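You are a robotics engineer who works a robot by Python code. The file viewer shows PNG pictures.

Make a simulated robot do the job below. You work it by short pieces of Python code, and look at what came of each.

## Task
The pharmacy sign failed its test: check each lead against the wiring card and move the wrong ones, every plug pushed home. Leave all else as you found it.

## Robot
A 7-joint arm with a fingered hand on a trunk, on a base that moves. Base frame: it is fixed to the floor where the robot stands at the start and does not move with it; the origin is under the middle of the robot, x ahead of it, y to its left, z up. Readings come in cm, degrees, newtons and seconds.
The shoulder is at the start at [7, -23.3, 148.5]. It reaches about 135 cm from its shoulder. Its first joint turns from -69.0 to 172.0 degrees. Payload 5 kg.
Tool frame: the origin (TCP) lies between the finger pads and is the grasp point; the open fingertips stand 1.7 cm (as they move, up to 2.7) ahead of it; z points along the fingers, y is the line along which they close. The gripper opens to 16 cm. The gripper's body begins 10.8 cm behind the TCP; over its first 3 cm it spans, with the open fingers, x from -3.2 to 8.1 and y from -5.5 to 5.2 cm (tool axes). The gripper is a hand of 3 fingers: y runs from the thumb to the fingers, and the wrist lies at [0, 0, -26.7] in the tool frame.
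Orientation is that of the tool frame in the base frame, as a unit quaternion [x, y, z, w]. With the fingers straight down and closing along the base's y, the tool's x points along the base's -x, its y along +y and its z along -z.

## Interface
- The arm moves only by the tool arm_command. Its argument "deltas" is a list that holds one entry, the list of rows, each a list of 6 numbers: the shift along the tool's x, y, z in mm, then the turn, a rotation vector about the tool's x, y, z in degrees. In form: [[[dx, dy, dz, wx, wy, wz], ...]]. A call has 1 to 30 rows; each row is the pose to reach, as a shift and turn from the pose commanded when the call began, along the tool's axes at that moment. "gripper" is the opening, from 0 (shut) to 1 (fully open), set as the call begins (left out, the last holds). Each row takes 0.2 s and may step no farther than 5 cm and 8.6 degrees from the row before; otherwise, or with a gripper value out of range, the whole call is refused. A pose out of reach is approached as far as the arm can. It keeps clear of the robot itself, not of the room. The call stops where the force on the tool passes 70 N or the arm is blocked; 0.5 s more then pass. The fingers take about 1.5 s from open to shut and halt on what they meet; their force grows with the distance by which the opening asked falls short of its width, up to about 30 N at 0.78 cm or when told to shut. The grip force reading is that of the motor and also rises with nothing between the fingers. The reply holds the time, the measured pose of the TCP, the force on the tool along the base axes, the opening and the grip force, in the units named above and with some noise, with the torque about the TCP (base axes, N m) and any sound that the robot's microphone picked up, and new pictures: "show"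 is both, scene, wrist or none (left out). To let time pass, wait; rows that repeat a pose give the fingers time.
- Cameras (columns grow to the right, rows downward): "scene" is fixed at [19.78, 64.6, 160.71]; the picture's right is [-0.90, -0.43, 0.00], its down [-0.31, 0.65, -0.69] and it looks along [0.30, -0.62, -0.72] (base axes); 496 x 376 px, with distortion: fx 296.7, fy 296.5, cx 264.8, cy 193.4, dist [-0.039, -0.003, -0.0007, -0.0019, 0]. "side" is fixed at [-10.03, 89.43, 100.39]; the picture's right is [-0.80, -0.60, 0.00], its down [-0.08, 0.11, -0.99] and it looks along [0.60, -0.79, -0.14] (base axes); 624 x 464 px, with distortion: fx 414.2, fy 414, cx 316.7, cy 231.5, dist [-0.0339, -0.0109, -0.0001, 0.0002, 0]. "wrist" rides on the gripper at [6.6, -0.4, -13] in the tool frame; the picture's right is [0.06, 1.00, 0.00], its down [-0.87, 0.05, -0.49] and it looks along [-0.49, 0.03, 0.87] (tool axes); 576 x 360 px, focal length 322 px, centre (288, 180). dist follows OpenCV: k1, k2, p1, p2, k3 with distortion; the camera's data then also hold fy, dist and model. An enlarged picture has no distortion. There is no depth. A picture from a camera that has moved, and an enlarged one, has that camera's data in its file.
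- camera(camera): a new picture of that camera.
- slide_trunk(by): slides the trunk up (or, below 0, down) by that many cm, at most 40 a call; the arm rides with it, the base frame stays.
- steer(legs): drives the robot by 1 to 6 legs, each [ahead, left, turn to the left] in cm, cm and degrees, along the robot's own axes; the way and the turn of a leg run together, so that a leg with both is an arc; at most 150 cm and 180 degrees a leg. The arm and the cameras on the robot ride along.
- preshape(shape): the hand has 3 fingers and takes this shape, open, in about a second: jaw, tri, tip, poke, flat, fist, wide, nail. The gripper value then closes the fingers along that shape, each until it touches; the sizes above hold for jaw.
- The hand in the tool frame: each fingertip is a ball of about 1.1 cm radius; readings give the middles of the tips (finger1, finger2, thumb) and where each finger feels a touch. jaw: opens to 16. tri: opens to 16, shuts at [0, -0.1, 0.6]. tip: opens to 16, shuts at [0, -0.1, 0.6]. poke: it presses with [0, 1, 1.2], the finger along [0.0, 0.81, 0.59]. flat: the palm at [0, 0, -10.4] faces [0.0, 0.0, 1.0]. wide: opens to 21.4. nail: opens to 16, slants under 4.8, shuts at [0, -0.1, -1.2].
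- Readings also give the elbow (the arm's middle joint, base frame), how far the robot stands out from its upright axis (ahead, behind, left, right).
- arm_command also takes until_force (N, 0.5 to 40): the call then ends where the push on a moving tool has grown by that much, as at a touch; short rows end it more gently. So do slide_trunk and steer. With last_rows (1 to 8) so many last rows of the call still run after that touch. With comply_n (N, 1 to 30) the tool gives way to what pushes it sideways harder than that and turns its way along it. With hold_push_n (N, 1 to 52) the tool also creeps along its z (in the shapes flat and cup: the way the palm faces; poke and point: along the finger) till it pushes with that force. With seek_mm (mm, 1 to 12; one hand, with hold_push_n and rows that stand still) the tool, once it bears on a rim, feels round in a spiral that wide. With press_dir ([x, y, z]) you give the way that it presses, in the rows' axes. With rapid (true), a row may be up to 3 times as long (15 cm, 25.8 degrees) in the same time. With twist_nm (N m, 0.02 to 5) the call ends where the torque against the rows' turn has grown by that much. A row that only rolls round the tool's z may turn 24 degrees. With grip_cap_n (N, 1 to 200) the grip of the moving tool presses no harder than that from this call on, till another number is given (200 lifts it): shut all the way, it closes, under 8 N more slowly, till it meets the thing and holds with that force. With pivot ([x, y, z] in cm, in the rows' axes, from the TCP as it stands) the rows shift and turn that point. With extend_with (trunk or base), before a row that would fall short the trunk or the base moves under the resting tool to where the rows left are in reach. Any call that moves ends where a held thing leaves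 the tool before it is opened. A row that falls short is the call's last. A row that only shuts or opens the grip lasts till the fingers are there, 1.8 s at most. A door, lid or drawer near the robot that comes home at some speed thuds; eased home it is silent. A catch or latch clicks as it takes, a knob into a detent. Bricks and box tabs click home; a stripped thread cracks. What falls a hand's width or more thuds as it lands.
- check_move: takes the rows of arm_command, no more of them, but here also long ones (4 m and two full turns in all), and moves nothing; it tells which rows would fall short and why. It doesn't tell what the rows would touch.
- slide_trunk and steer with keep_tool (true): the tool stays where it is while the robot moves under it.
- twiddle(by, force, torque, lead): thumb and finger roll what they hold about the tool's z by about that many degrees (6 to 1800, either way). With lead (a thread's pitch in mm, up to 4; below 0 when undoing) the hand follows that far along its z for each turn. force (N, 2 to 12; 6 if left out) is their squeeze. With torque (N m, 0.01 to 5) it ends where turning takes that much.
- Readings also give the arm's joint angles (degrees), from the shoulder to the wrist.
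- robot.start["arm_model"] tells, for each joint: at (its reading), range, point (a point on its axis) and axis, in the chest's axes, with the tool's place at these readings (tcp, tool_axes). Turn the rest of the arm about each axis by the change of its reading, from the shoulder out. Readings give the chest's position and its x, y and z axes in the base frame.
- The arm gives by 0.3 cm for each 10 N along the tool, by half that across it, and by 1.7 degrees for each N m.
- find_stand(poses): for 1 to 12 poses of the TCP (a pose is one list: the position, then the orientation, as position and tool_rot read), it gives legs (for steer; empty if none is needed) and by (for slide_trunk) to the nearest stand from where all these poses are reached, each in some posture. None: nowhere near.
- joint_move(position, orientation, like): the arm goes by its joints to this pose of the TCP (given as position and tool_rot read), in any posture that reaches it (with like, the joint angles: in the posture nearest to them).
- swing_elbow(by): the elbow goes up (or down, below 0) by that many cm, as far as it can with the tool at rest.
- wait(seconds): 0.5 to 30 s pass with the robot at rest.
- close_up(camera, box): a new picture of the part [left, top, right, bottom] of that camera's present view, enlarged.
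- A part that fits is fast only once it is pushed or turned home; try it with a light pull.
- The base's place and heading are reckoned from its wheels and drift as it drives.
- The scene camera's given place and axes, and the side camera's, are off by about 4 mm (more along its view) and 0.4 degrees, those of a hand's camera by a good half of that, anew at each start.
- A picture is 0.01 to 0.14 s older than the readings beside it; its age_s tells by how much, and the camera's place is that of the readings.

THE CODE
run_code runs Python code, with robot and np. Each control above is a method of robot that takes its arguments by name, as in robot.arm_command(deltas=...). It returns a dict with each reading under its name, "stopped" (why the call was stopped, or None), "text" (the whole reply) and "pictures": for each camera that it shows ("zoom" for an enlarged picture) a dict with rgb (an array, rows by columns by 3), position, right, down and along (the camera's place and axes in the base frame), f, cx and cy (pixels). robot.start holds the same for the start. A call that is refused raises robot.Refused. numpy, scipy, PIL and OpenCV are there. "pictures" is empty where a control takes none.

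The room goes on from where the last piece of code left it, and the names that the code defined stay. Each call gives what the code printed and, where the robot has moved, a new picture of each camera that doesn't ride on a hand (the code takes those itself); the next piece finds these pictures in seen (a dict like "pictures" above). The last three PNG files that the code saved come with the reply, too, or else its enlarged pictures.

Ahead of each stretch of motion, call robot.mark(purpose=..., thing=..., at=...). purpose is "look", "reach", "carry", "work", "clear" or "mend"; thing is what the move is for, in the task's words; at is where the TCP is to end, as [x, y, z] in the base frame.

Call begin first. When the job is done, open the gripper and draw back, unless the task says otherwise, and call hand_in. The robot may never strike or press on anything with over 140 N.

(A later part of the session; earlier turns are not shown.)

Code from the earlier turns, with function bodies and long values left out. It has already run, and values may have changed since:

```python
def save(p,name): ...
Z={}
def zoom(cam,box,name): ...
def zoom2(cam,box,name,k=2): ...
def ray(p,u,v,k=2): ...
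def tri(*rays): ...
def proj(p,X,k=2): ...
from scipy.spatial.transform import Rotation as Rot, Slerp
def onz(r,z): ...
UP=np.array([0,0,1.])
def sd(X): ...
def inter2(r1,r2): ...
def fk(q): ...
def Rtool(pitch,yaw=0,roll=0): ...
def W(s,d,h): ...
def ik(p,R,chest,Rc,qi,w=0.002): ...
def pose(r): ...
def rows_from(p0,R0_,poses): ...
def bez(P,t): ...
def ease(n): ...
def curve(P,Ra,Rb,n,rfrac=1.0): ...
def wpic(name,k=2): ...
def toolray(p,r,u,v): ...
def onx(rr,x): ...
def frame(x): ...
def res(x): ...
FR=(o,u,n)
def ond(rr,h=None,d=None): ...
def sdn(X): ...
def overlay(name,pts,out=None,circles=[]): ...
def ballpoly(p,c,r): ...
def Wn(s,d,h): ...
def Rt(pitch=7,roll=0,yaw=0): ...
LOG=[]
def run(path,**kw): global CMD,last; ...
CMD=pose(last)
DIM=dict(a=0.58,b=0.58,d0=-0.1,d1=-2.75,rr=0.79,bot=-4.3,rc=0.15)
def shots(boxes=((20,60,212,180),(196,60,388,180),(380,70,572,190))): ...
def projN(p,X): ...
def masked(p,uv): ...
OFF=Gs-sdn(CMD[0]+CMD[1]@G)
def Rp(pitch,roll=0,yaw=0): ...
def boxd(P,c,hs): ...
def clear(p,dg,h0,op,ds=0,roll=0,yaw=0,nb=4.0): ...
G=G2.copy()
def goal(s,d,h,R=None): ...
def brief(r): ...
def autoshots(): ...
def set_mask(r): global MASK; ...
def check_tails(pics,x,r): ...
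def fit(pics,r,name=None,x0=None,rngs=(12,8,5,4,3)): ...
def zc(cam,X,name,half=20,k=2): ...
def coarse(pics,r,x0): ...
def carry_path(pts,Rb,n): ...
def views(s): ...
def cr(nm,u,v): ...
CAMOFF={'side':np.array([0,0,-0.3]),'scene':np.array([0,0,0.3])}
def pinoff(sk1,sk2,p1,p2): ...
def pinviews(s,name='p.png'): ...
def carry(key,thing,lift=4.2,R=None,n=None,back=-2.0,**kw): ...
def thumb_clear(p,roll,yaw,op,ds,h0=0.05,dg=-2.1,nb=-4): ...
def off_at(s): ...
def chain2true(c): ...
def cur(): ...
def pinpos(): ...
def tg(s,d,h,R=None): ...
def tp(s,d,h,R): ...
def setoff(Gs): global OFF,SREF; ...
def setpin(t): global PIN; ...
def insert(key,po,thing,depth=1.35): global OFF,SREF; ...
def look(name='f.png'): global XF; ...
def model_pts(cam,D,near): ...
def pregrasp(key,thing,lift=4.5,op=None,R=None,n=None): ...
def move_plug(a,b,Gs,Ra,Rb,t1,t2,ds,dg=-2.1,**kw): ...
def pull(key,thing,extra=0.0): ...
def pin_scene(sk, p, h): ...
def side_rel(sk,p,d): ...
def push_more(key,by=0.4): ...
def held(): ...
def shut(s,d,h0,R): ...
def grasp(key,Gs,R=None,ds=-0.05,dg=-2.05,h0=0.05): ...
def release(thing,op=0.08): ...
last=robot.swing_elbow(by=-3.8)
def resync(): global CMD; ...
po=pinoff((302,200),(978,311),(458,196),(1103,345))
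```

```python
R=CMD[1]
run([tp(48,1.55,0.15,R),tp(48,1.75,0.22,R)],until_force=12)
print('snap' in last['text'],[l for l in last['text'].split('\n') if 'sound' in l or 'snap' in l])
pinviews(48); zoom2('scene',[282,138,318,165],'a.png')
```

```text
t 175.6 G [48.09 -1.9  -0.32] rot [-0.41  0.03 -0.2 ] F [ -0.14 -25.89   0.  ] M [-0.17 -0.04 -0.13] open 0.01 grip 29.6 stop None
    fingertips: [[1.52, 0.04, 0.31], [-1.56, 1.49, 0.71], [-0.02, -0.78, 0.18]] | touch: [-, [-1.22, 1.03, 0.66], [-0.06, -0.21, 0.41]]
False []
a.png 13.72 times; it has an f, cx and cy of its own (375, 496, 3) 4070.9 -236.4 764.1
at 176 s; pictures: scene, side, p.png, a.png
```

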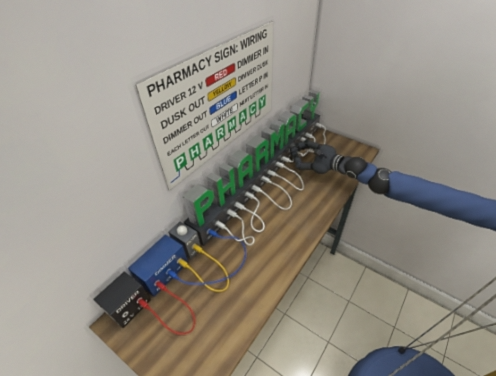

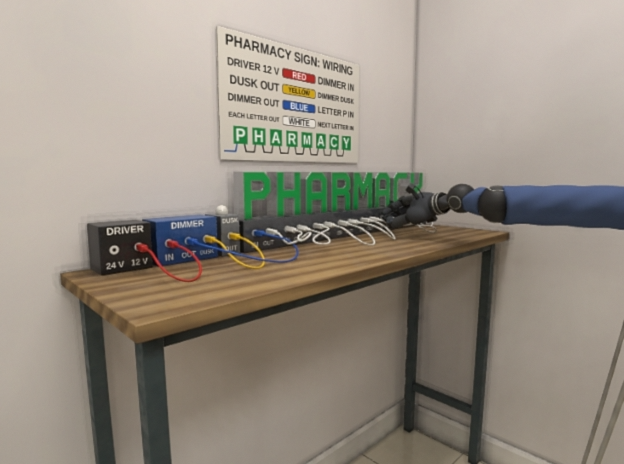

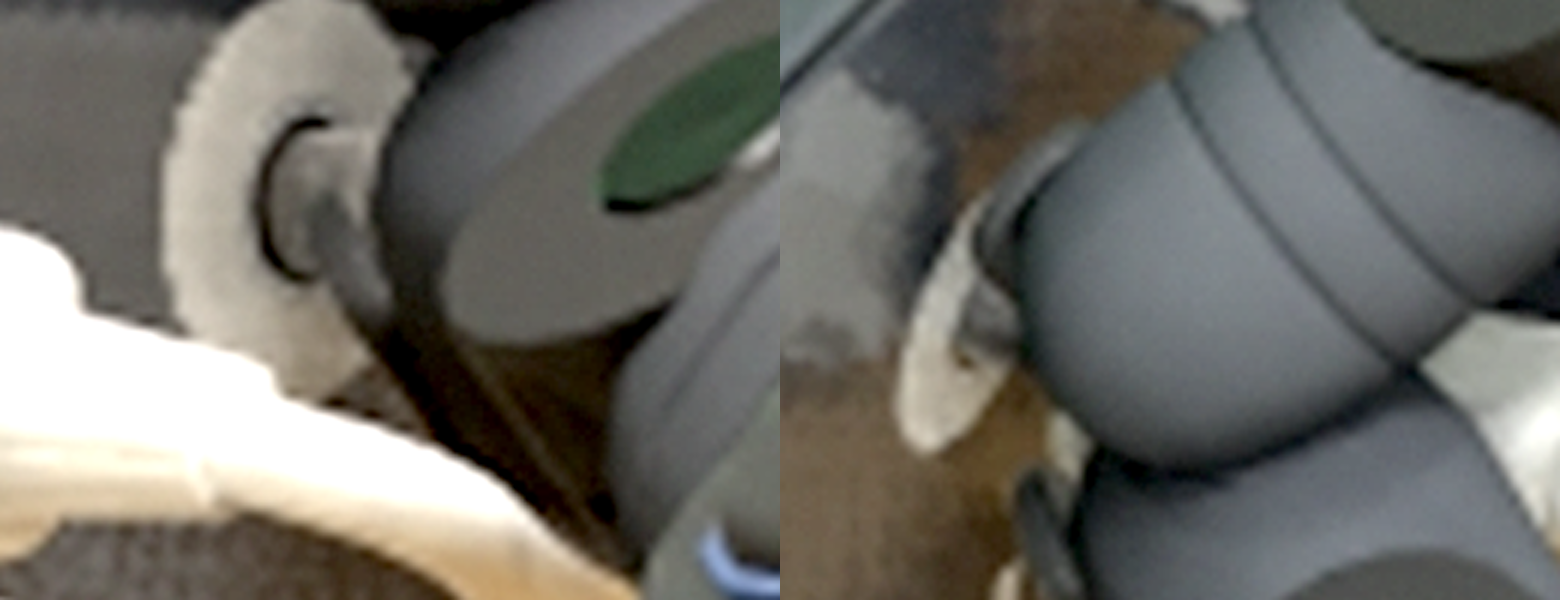

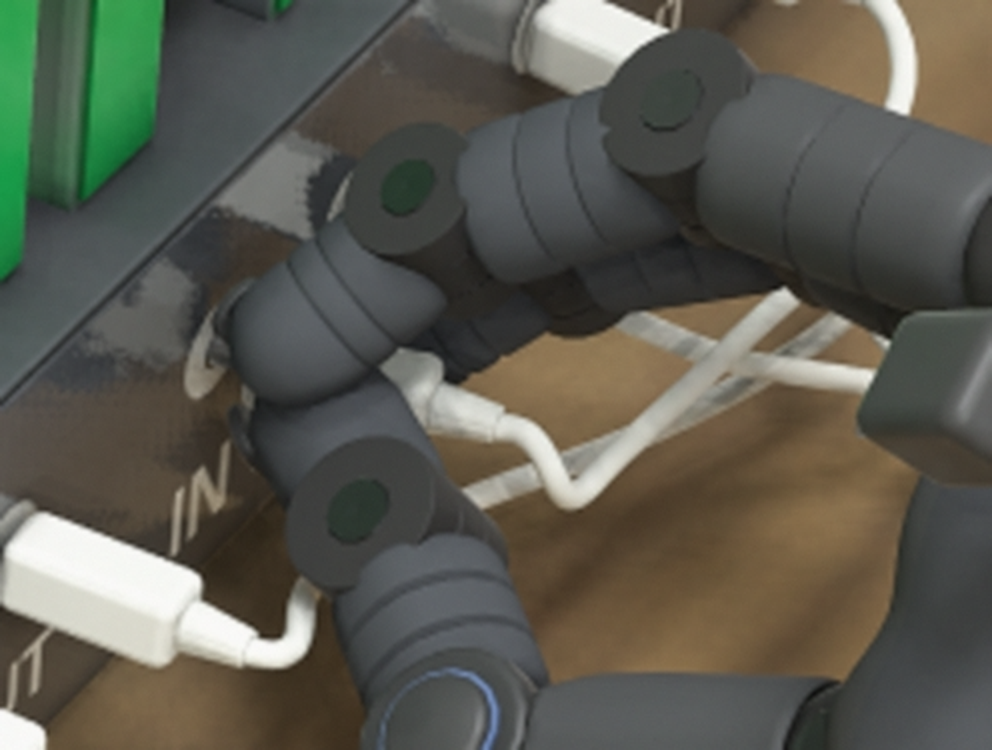

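```python
R=CMD[1]
run([tp(47.95,1.93,0.25,R),tp(47.92,2.1,0.27,R)],until_force=12)
print('snap' in last['text'],[l for l in last['text'].split('\n') if 'sound' in l or 'snap' in l])
pinviews(48); zoom2('scene',[282,138,318,165],'a.png')
```

```text
t 176.9 G [47.81 -1.17  0.01] rot [-0.23 -0.13  0.15] F [ 1.74 -5.    2.  ] M [ 0.06 -0.07  0.17] open 0.0 grip 29.3 stop stopped in row 2: the force on the tool changed by as much as was asked; the commanded pose now lies on the row's line, as far along as the tool got
    fingertips: [[1.46, -0.03, 0.2], [-1.5, 1.17, 0.7], [0.02, -0.71, 0.17]] | touch: [-, [-1.18, 0.72, 0.54], [0.16, -0.22, 0.36]] | stopped in row 2: the force on the tool changed by as much as was asked; the commanded pose now lies on the row's line, as far along as the tool got
False []
a.png 13.72 times; it has an f, cx and cy of its own (375, 496, 3) 4070.9 -236.4 764.1
at 177 s; pictures: scene, side, p.png, a.png
```

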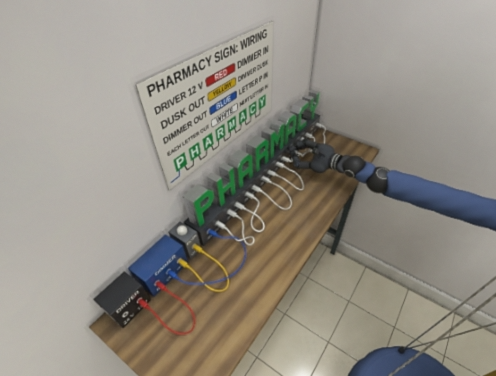

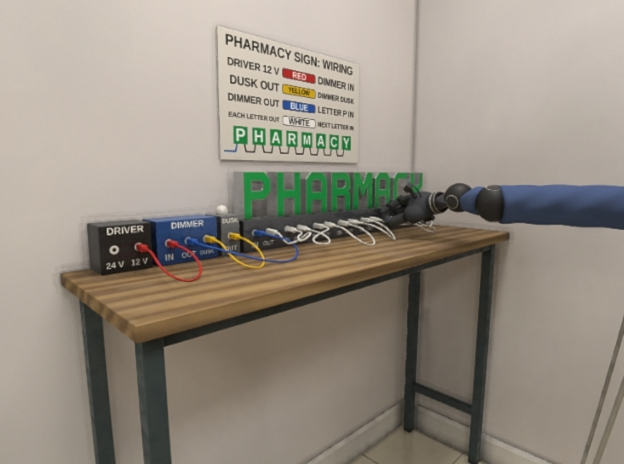

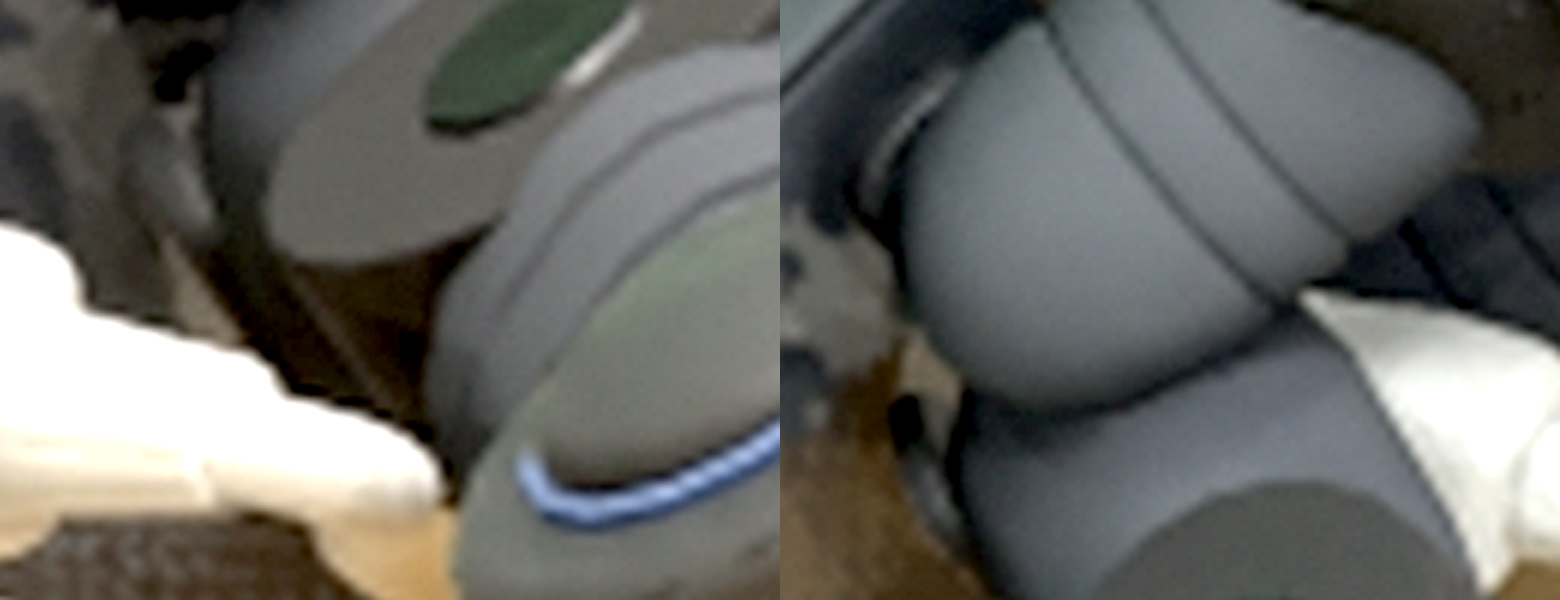

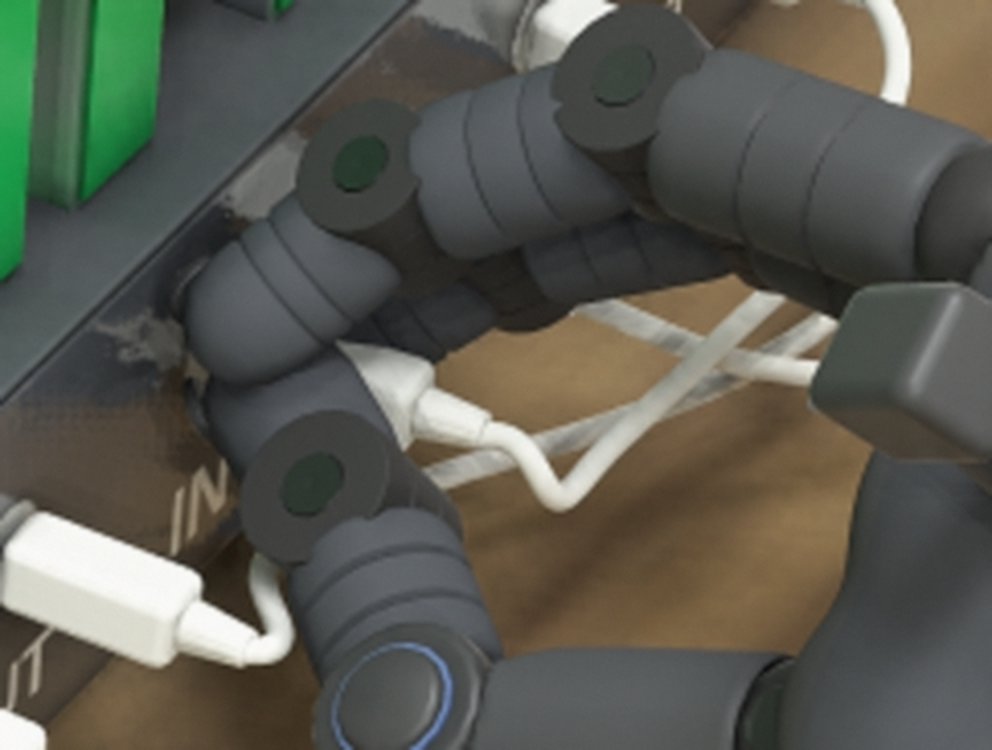

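```python
wpic('w1.png'); zoom2('wrist',[230,110,390,250],'b.png'); zoom2('scene',[282,138,318,165],'a.png')
print(CAMOFF, G, OFF)
```

```text
b.png 2.57 times; it has an f, cx and cy of its own (360, 576, 3) 828.3 231.4 180.0
a.png 13.72 times; it has an f, cx and cy of its own (375, 496, 3) 4070.9 -236.4 764.1
{'side': array([ 0. ,  0. , -0.3]), 'scene': array([0. , 0. , 0.3])} [-0.77 -0.01  0.55] [ 0.03 -0.34  0.2 ]
at 177 s; pictures: w1.png, b.png, a.png
```

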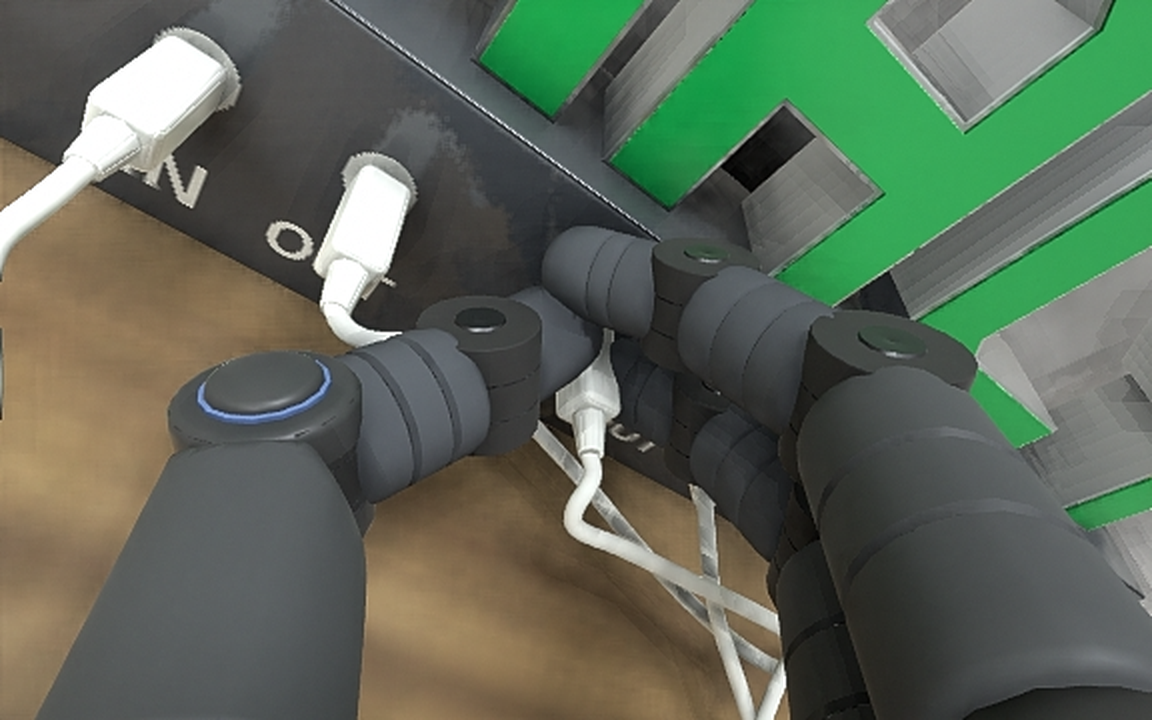

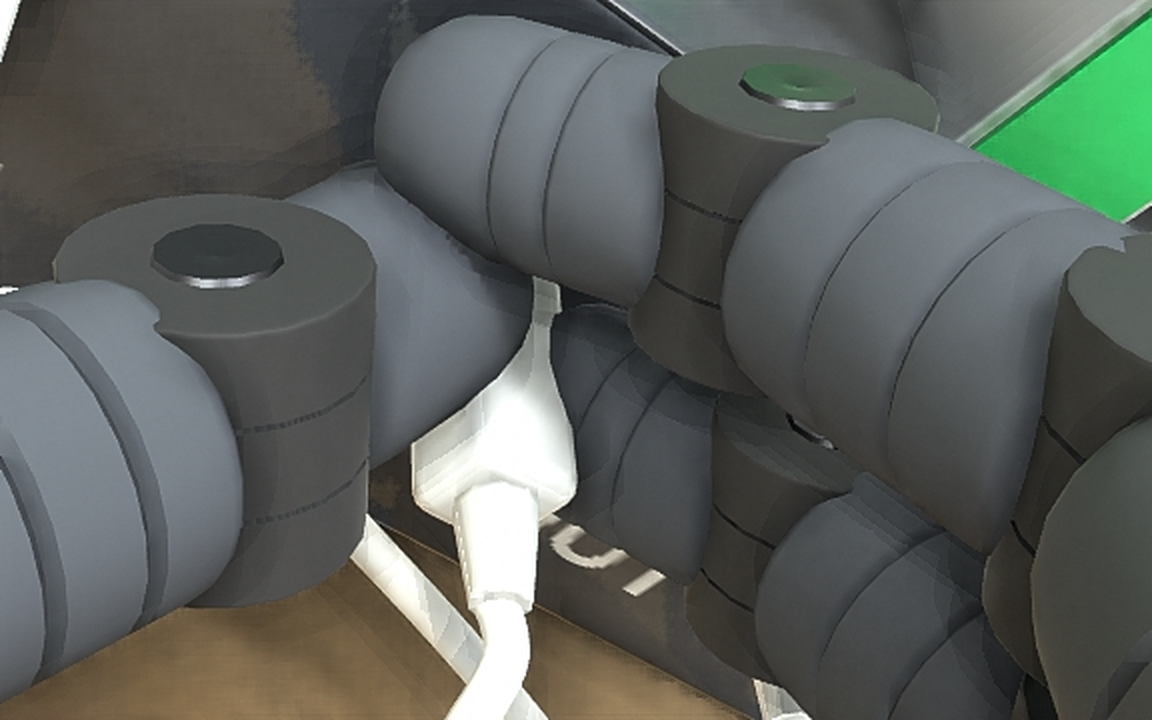

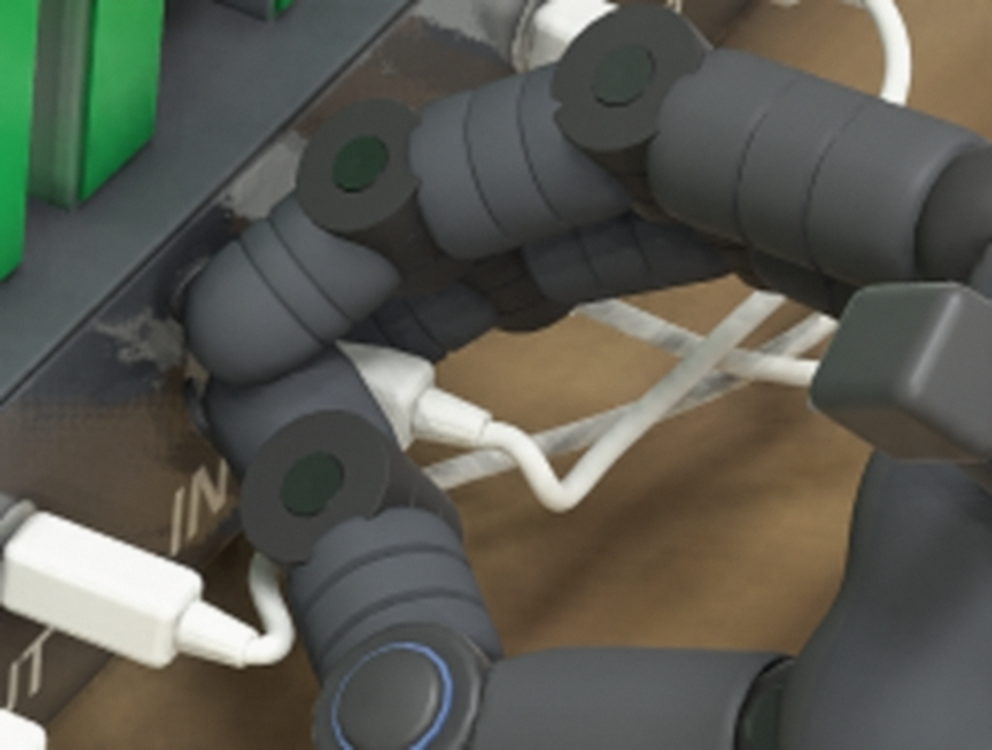

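```python
a,e=tri(ray(Z['b.png'],500,603),ray(Z['a.png'],486,431)); print('tail',sdn(a),e)
a2,e=tri(ray(Z['b.png'],497,497),ray(Z['a.png'],420,408)); print('boot start',sdn(a2),e)
b,e=tri(ray(Z['w1.png'],339,305),ray(Z['a.png'],249,650)); print('Mout tail',sdn(b),e)
b2,e=tri(ray(Z['w1.png'],350,268),ray(Z['a.png'],185,622)); print('Mout boot start',sdn(b2),e)
print(sdn(a)-sdn(b)-[5.6,0,0], sdn(a2)-sdn(b2)-[5.6,0,0])
print(DIM)
gg,x=look(None)
```

```text
tail [49.08 -3.07 -1.67] [0.52, 0.52]
boot start [48.66 -2.19 -1.32] [0.54, 0.54]
Mout tail [42.5  -2.73 -1.55] [0.47, 0.47]
Mout boot start [42.34 -1.78 -1.36] [0.46, 0.46]
[ 0.98 -0.34 -0.12] [ 0.72 -0.41  0.04]
{'a': 0.58, 'b': 0.56, 'd0': -0.1, 'd1': -2.75, 'rr': 0.79, 'bot': -4.27, 'rc': 0.16}
fit: shift [-0.13  0.33 -0.14] rot [-0.06  0.09  0.05] n 96 med 0.73 => G true [47.94 -1.5   0.15]
at 177 s; pictures: 535_zoom.png, 536_zoom.png, 537_zoom.png
```

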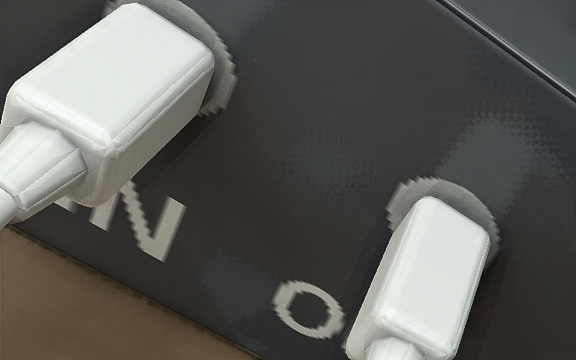

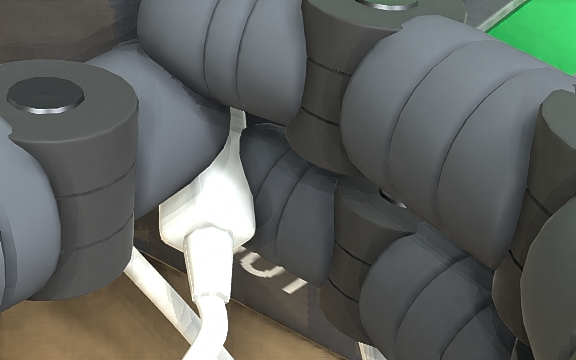

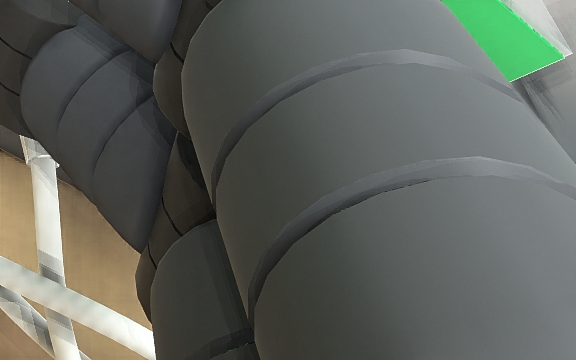

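```python
R=CMD[1]
CMD=tp(47.95,1.93,0.25,R); print('cmd chain',sdn(CMD[0]+R@G),'true',cur())
OFF=np.array([0.13,-0.33,0.14]); SREF=47.94; c=cur(); print(c)
robot.mark(purpose='mend',thing='cocked white plug in the second A IN',at=[float(v) for v in tg(48.15,-2.45,0.05,R)[0]])
run([CMD,CMD,CMD,tg(48.1,-1.6,0.1,R),tg(48.15,-2.1,0.07,R),tg(48.15,-2.45,0.05,R)],gripper=0.08)
gg,x=look(None)
wpic('w1.png'); zoom2('wrist',[230,110,390,250],'b.png'); zoom2('scene',[282,138,318,165],'a.png')
```

```text
cmd chain [47.85 -0.9  -0.05] true [47.88 -1.24  0.15]
[47.98 -1.23  0.09]
t 179.6 G [47.94 -2.24 -0.13] rot [-0.19 -0.   -0.03] F [ 0.47 -0.44  0.6 ] M [-0.04  0.    0.03] open 1.43 grip 0.1 stop None
    fingertips: [[1.51, 1.99, 0.71], [-1.53, 1.73, 0.55], [-0.04, -1.88, 0.47]]
fit: shift [-0.22  0.28 -0.07] rot [ 0.01 -0.02  0.03] n 119 med 0.58 => G true [48.16 -2.52 -0.07]
b.png 2.57 times; it has an f, cx and cy of its own (360, 576, 3) 828.3 231.4 180.0
a.png 13.72 times; it has an f, cx and cy of its own (375, 496, 3) 4070.9 -236.4 764.1
at 180 s; pictures: scene, side, w1.png, b.png, a.png
```

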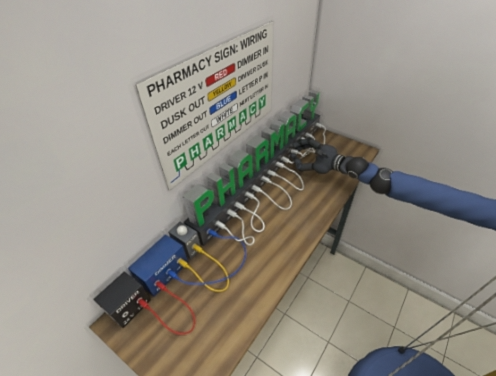

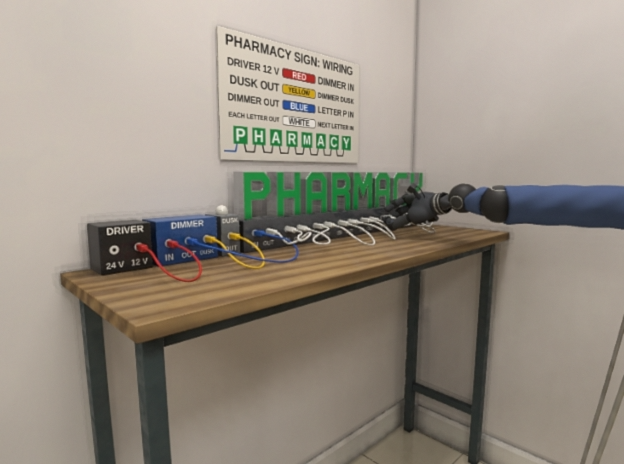

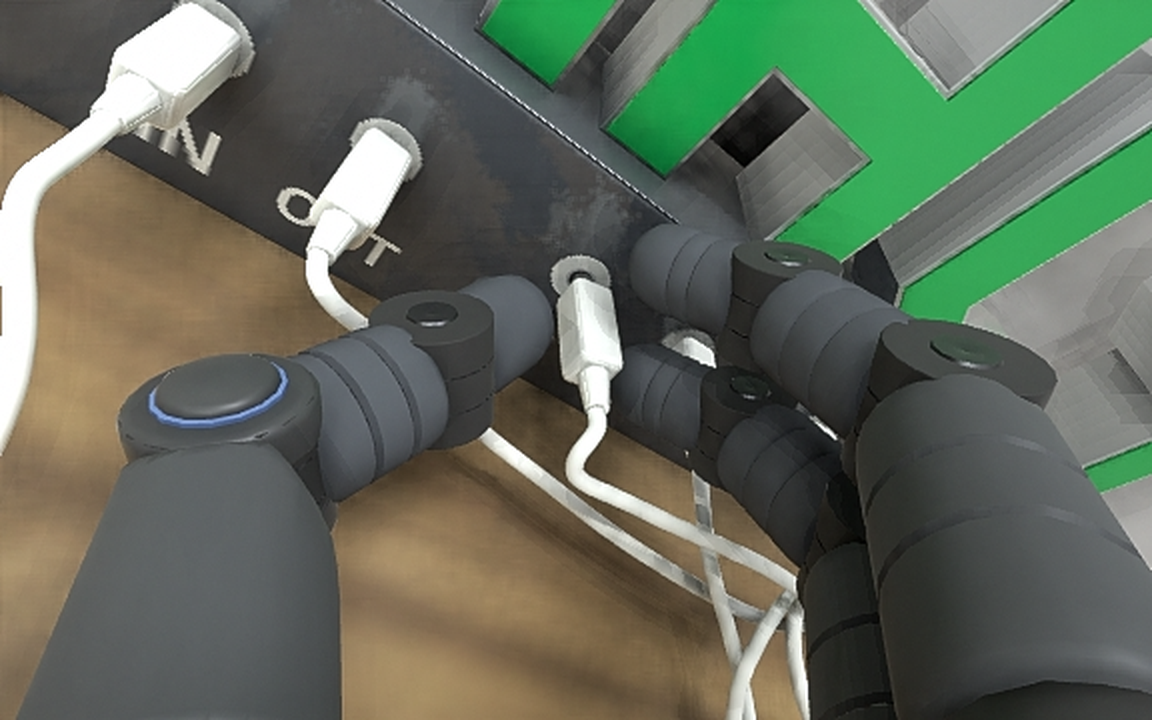

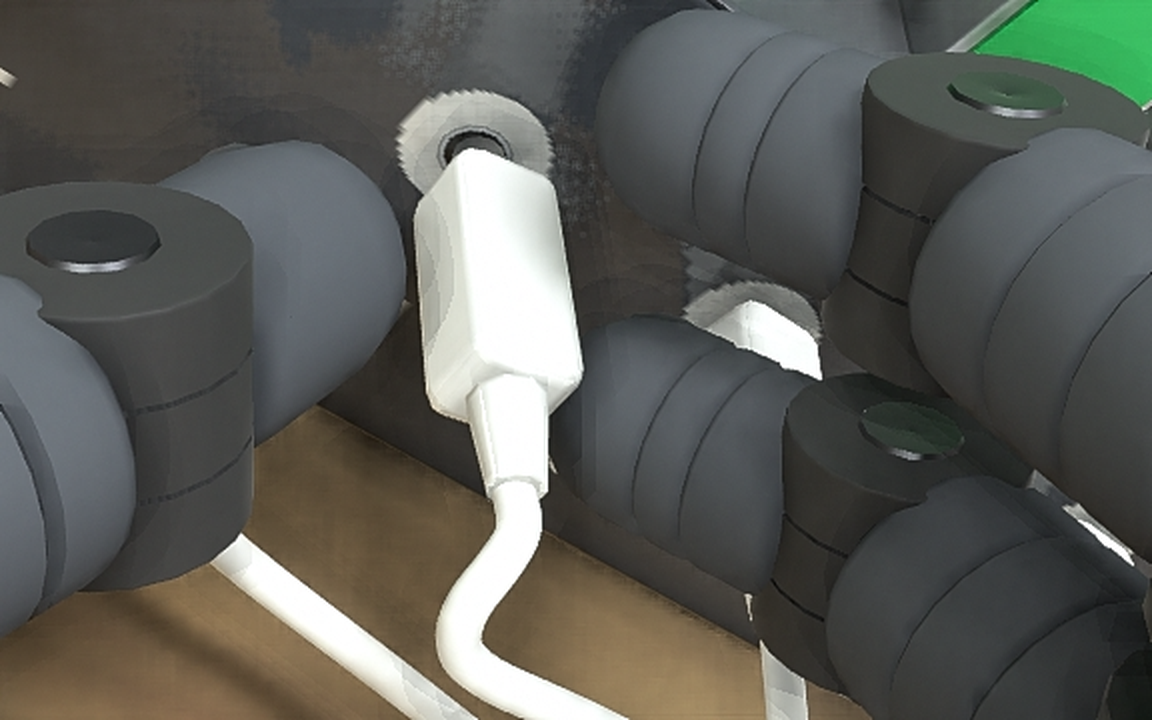

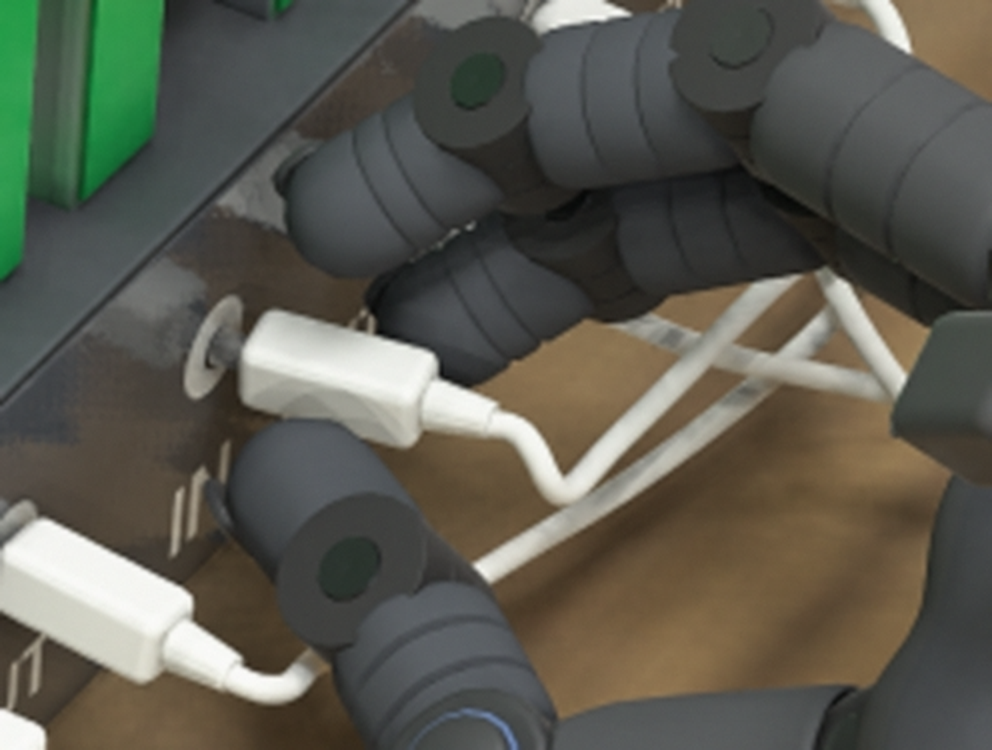

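```python
def hit(r,d=None,h=None):
    o,v=r; o=sdn(o); v=sdn(Wn(0,0,0)+v)-sdn(Wn(0,0,0))
    t=(d-o[1])/v[1] if d is not None else (h-o[2])/v[2]
    return o+t*v
sk,e=tri(ray(Z['b.png'],475,153),ray(Z['a.png'],213,347)); print('sock',sdn(sk),e)
a,e=tri(ray(Z['b.png'],517,487),ray(Z['a.png'],496,420)); print('tail',sdn(a)-sdn(sk),e)
a2,e=tri(ray(Z['b.png'],507,392),ray(Z['a.png'],426,402)); print('boot start',sdn(a2)-sdn(sk),e)
b,e=tri(ray(Z['w1.png'],319,257),ray(Z['a.png'],234,675)); print('Mout tail',sdn(b)-sdn(sk)+[5.6,0,0],e)
p,Rr=pose(last)
for t in last['fingertips']: print(sdn(p+Rr@np.array(t))-x[:3])
```

```text
sock [47.81  0.79 -0.93] [0.54, 0.54]
tail [ 0.89 -4.24 -0.07] [0.54, 0.54]
boot start [ 0.62 -3.23  0.01] [0.55, 0.55]
Mout tail [-0.35 -3.69 -0.6 ] [0.41, 0.41]
[48.57 -1.65  2.81]
[50.01 -2.66  0.32]
[46.21 -2.47 -0.53]
at 180 s; pictures: none, as the robot has not moved
```

```python
setoff(gg)
run([tg(48.0,-2.52,0.0,R),tg(47.85,-2.5,0.05,R)]+[tg(47.8,-2.5,0.05,R)]*4,gripper=0)
gg,x=look(None)
wpic('w1.png'); zoom2('wrist',[230,110,390,250],'b.png'); zoom2('scene',[282,138,318,165],'a.png')
p,Rr=pose(last)
for t in last['fingertips']: print(sdn(p+Rr@np.array(t))-x[:3])
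```

```text
OFF [ 0.14 -0.4   0.02]
t 181.9 G [47.68 -2.23  0.1 ] rot [-0.21 -0.07  0.06] F [ 0.84 -1.01  0.11] M [-0.04 -0.09 -0.01] open 0.01 grip 19.6 stop None
    fingertips: [[1.55, 0.22, 0.48], [-1.46, 1.71, 0.65], [0.03, -0.81, 0.54]] | touch: [-, [-1.23, 0.98, 0.57], [0.02, -0.1, 0.55]]
fit: shift [-0.32  0.45 -0.26] rot [-0.03  0.09 -0.23] n 103 med 0.49 => G true [48.   -2.68  0.36]
b.png 2.57 times; it has an f, cx and cy of its own (360, 576, 3) 828.3 231.4 180.0
a.png 13.72 times; it has an f, cx and cy of its own (375, 496, 3) 4070.9 -236.4 764.1
[46.9  -2.09  2.33]
[49.81 -2.7   0.77]
[46.9  -2.5   0.54]
at 182 s; pictures: scene, side, w1.png, b.png, a.png
```

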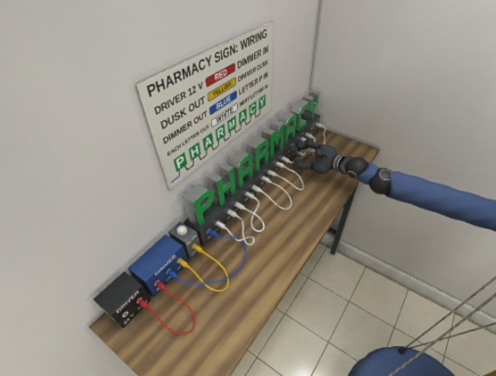

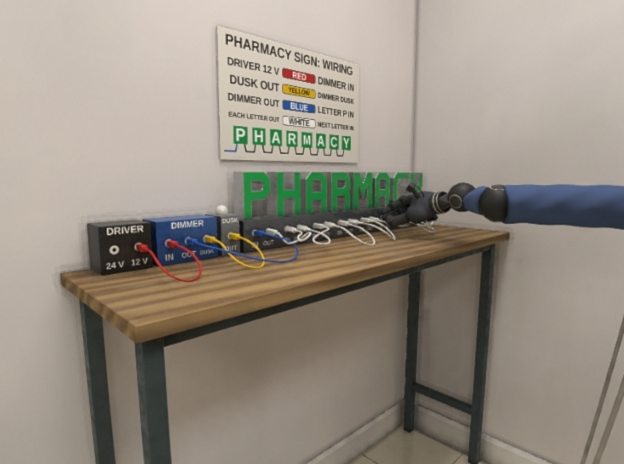

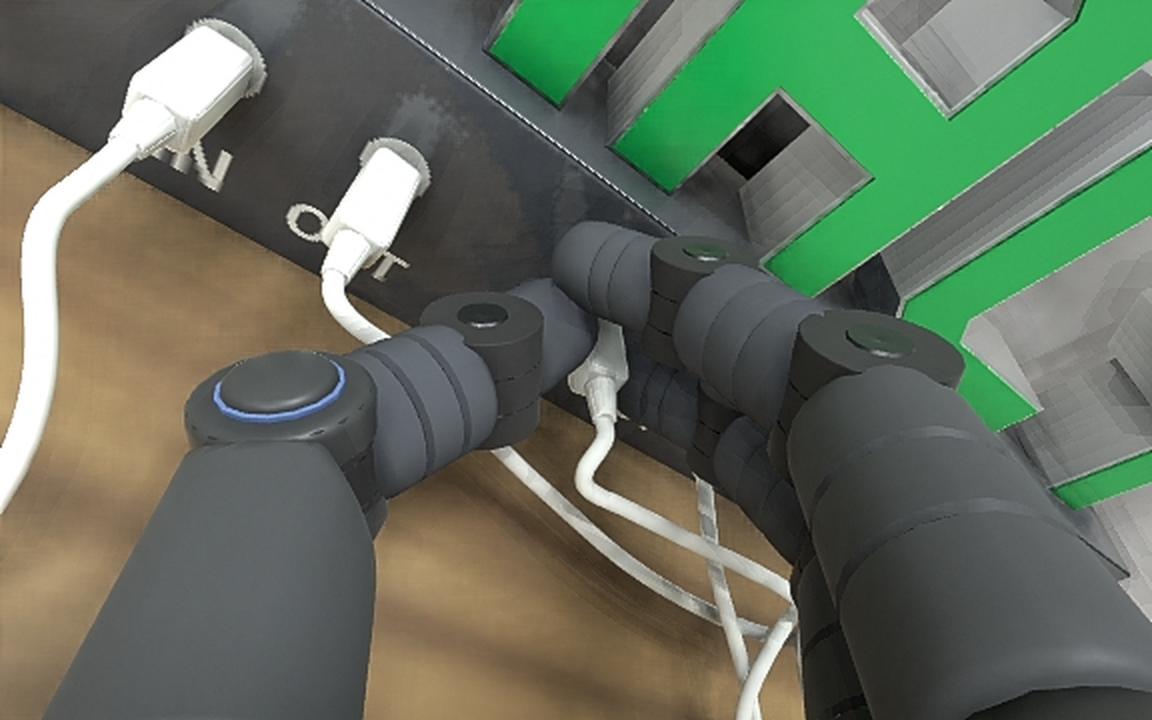

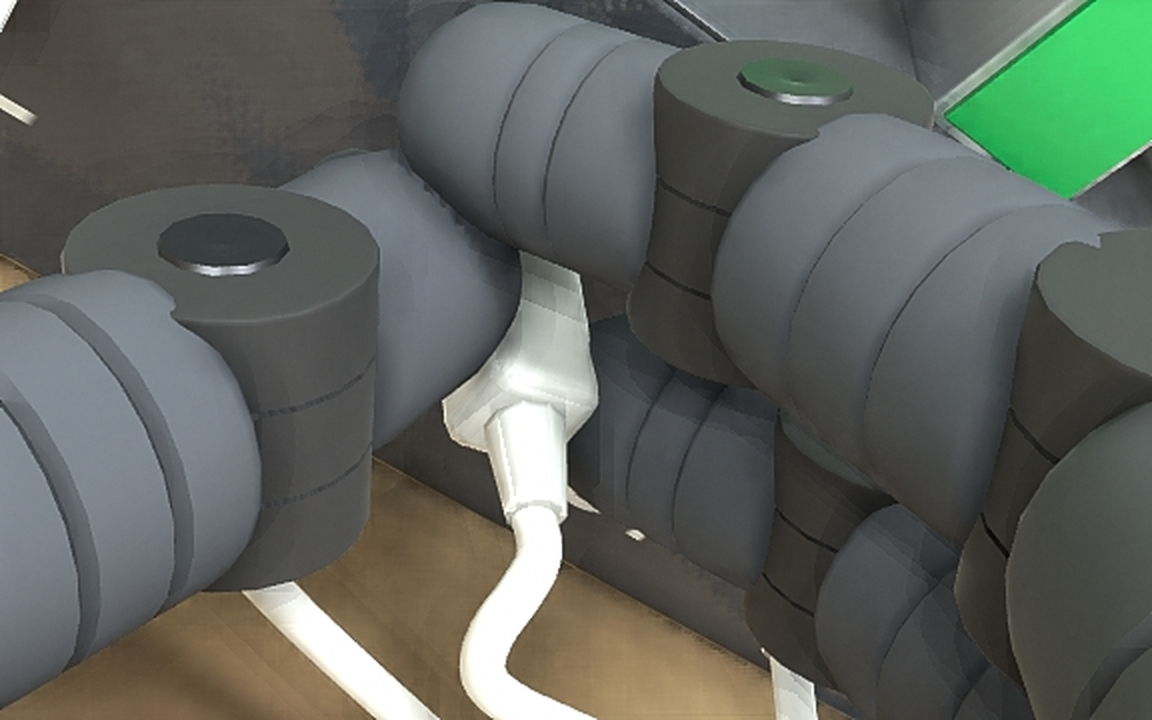

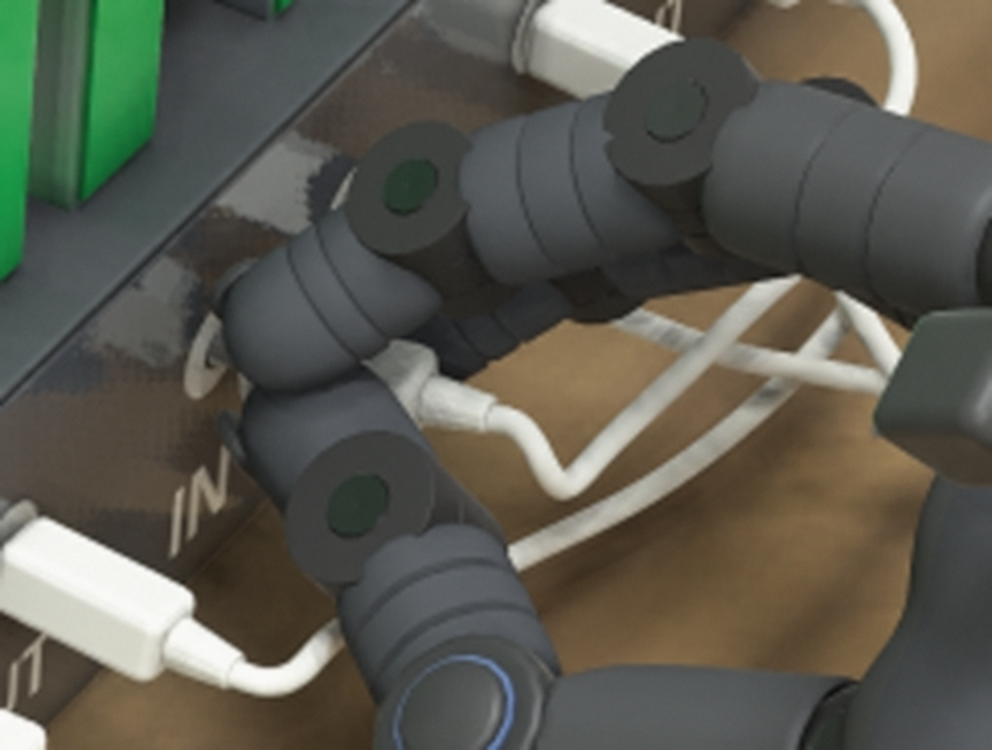

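```python
R2=Rp(15,-8,-8)
sl=Slerp([0,1],Rot.from_matrix([R,R2]))
run([tg(47.8-0.55*t,-2.45,0.05-0.05*t,sl(t).as_matrix()) for t in (0.3,0.7,1.0)],until_force=8)
wpic('w1.png'); zoom2('wrist',[230,110,390,250],'b.png'); q=zoom2('scene',[282,138,318,165],'a.png')
print('straight tail expected',proj(q,sk+FR[2]*-4.3),'seated',proj(q,sk+FR[2]*-3.8),'1cm right',proj(q,sk+FR[2]*-4.3+FR[1]),'1cm up',proj(q,sk+FR[2]*-4.3+UP))
```

```text
t 182.8 G [47.11 -2.13 -0.14] rot [ 0.17 -0.1  -5.  ] F [ 5.41 -1.03 -0.4 ] M [-0.02 -0.05  0.02] open 0.01 grip 30.3 stop None
    fingertips: [[1.47, 0.14, 0.55], [-1.46, 1.71, 0.65], [-0.02, -0.73, 0.35]] | touch: [-, [-1.17, 1.05, 0.64], [0.13, -0.02, 0.43]]
b.png 2.57 times; it has an f, cx and cy of its own (360, 576, 3) 828.3 231.4 180.0
a.png 13.72 times; it has an f, cx and cy of its own (375, 496, 3) 4070.9 -236.4 764.1
straight tail expected [469.68 412.18] seated [439.87 400.16] 1cm right [503.24 376.67] 1cm up [475.45 357.92]
at 183 s; pictures: scene, side, w1.png, b.png, a.png
```

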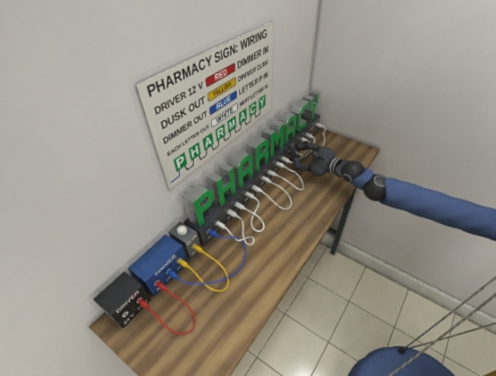

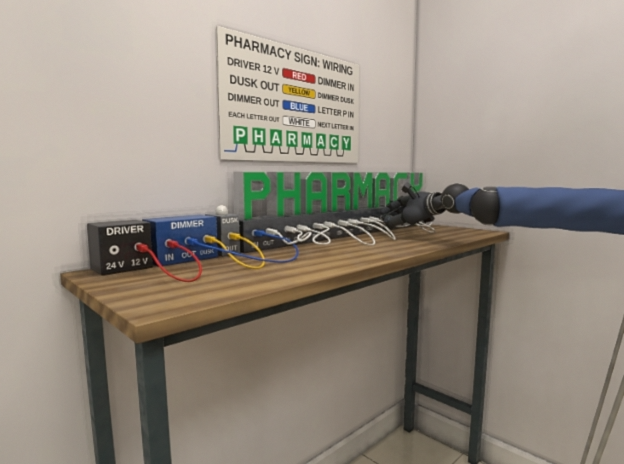

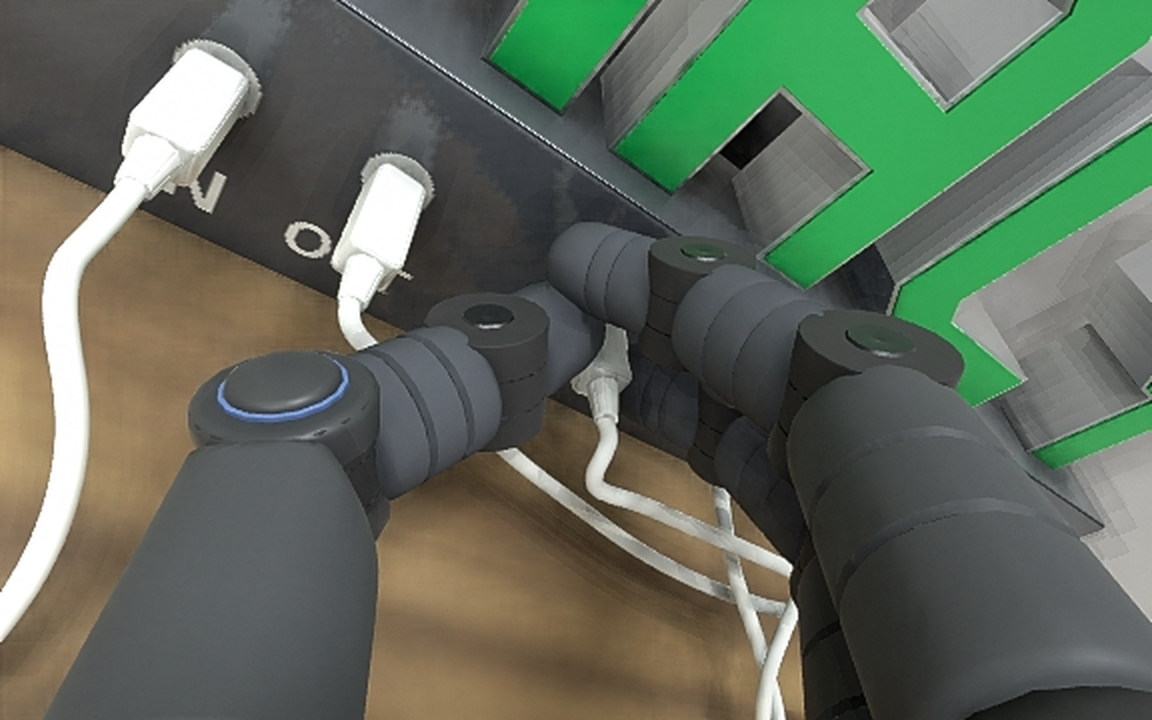

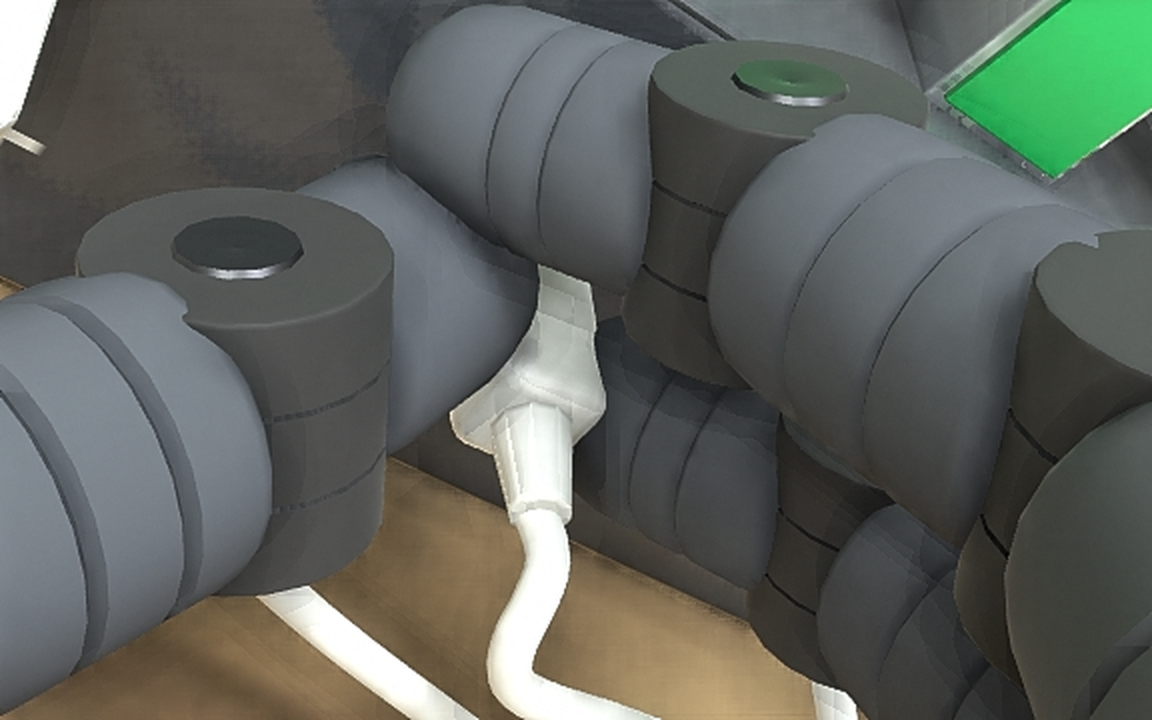

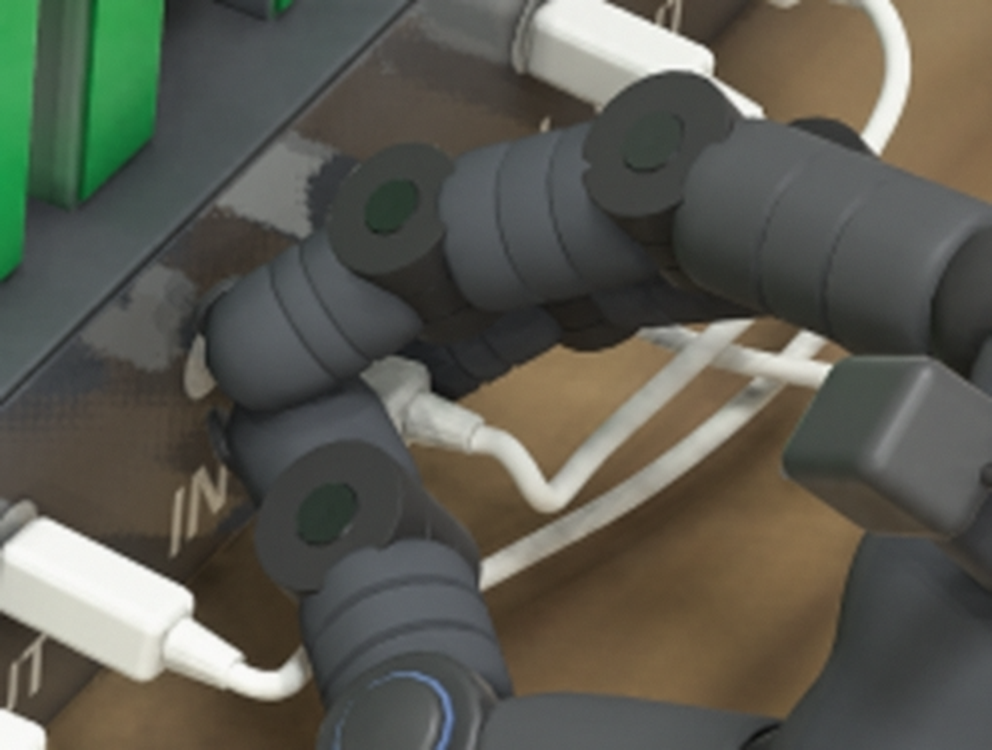

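```python
robot.mark(purpose='work',thing='white plug into the second A IN',at=[float(v) for v in tg(47.25,-1.9,0.05,R2)[0]])
run([tg(47.22,d,0.05,R2) for d in (-2.15,-1.85,-1.55,-1.35)],until_force=25)
print('snap' in last['text'])
wpic('w1.png'); zoom2('wrist',[230,110,390,250],'b.png'); q=zoom2('scene',[282,138,318,165],'a.png')
```

```text
t 183.9 G [47.2  -1.72  0.09] rot [-0.17 -0.16 -5.27] F [  4.16 -19.4    0.4 ] M [-0.11 -0.09 -0.15] open 0.01 grip 29.5 stop None
    fingertips: [[1.47, 0.14, 0.55], [-1.46, 1.71, 0.65], [-0.07, -0.58, 0.23]] | touch: [-, [-1.2, 1.19, 0.62], [0.12, -0.02, 0.51]]
False
b.png 2.57 times; it has an f, cx and cy of its own (360, 576, 3) 828.3 231.4 180.0
a.png 13.72 times; it has an f, cx and cy of its own (375, 496, 3) 4070.9 -236.4 764.1
at 185 s; pictures: scene, side, w1.png, b.png, a.png
```

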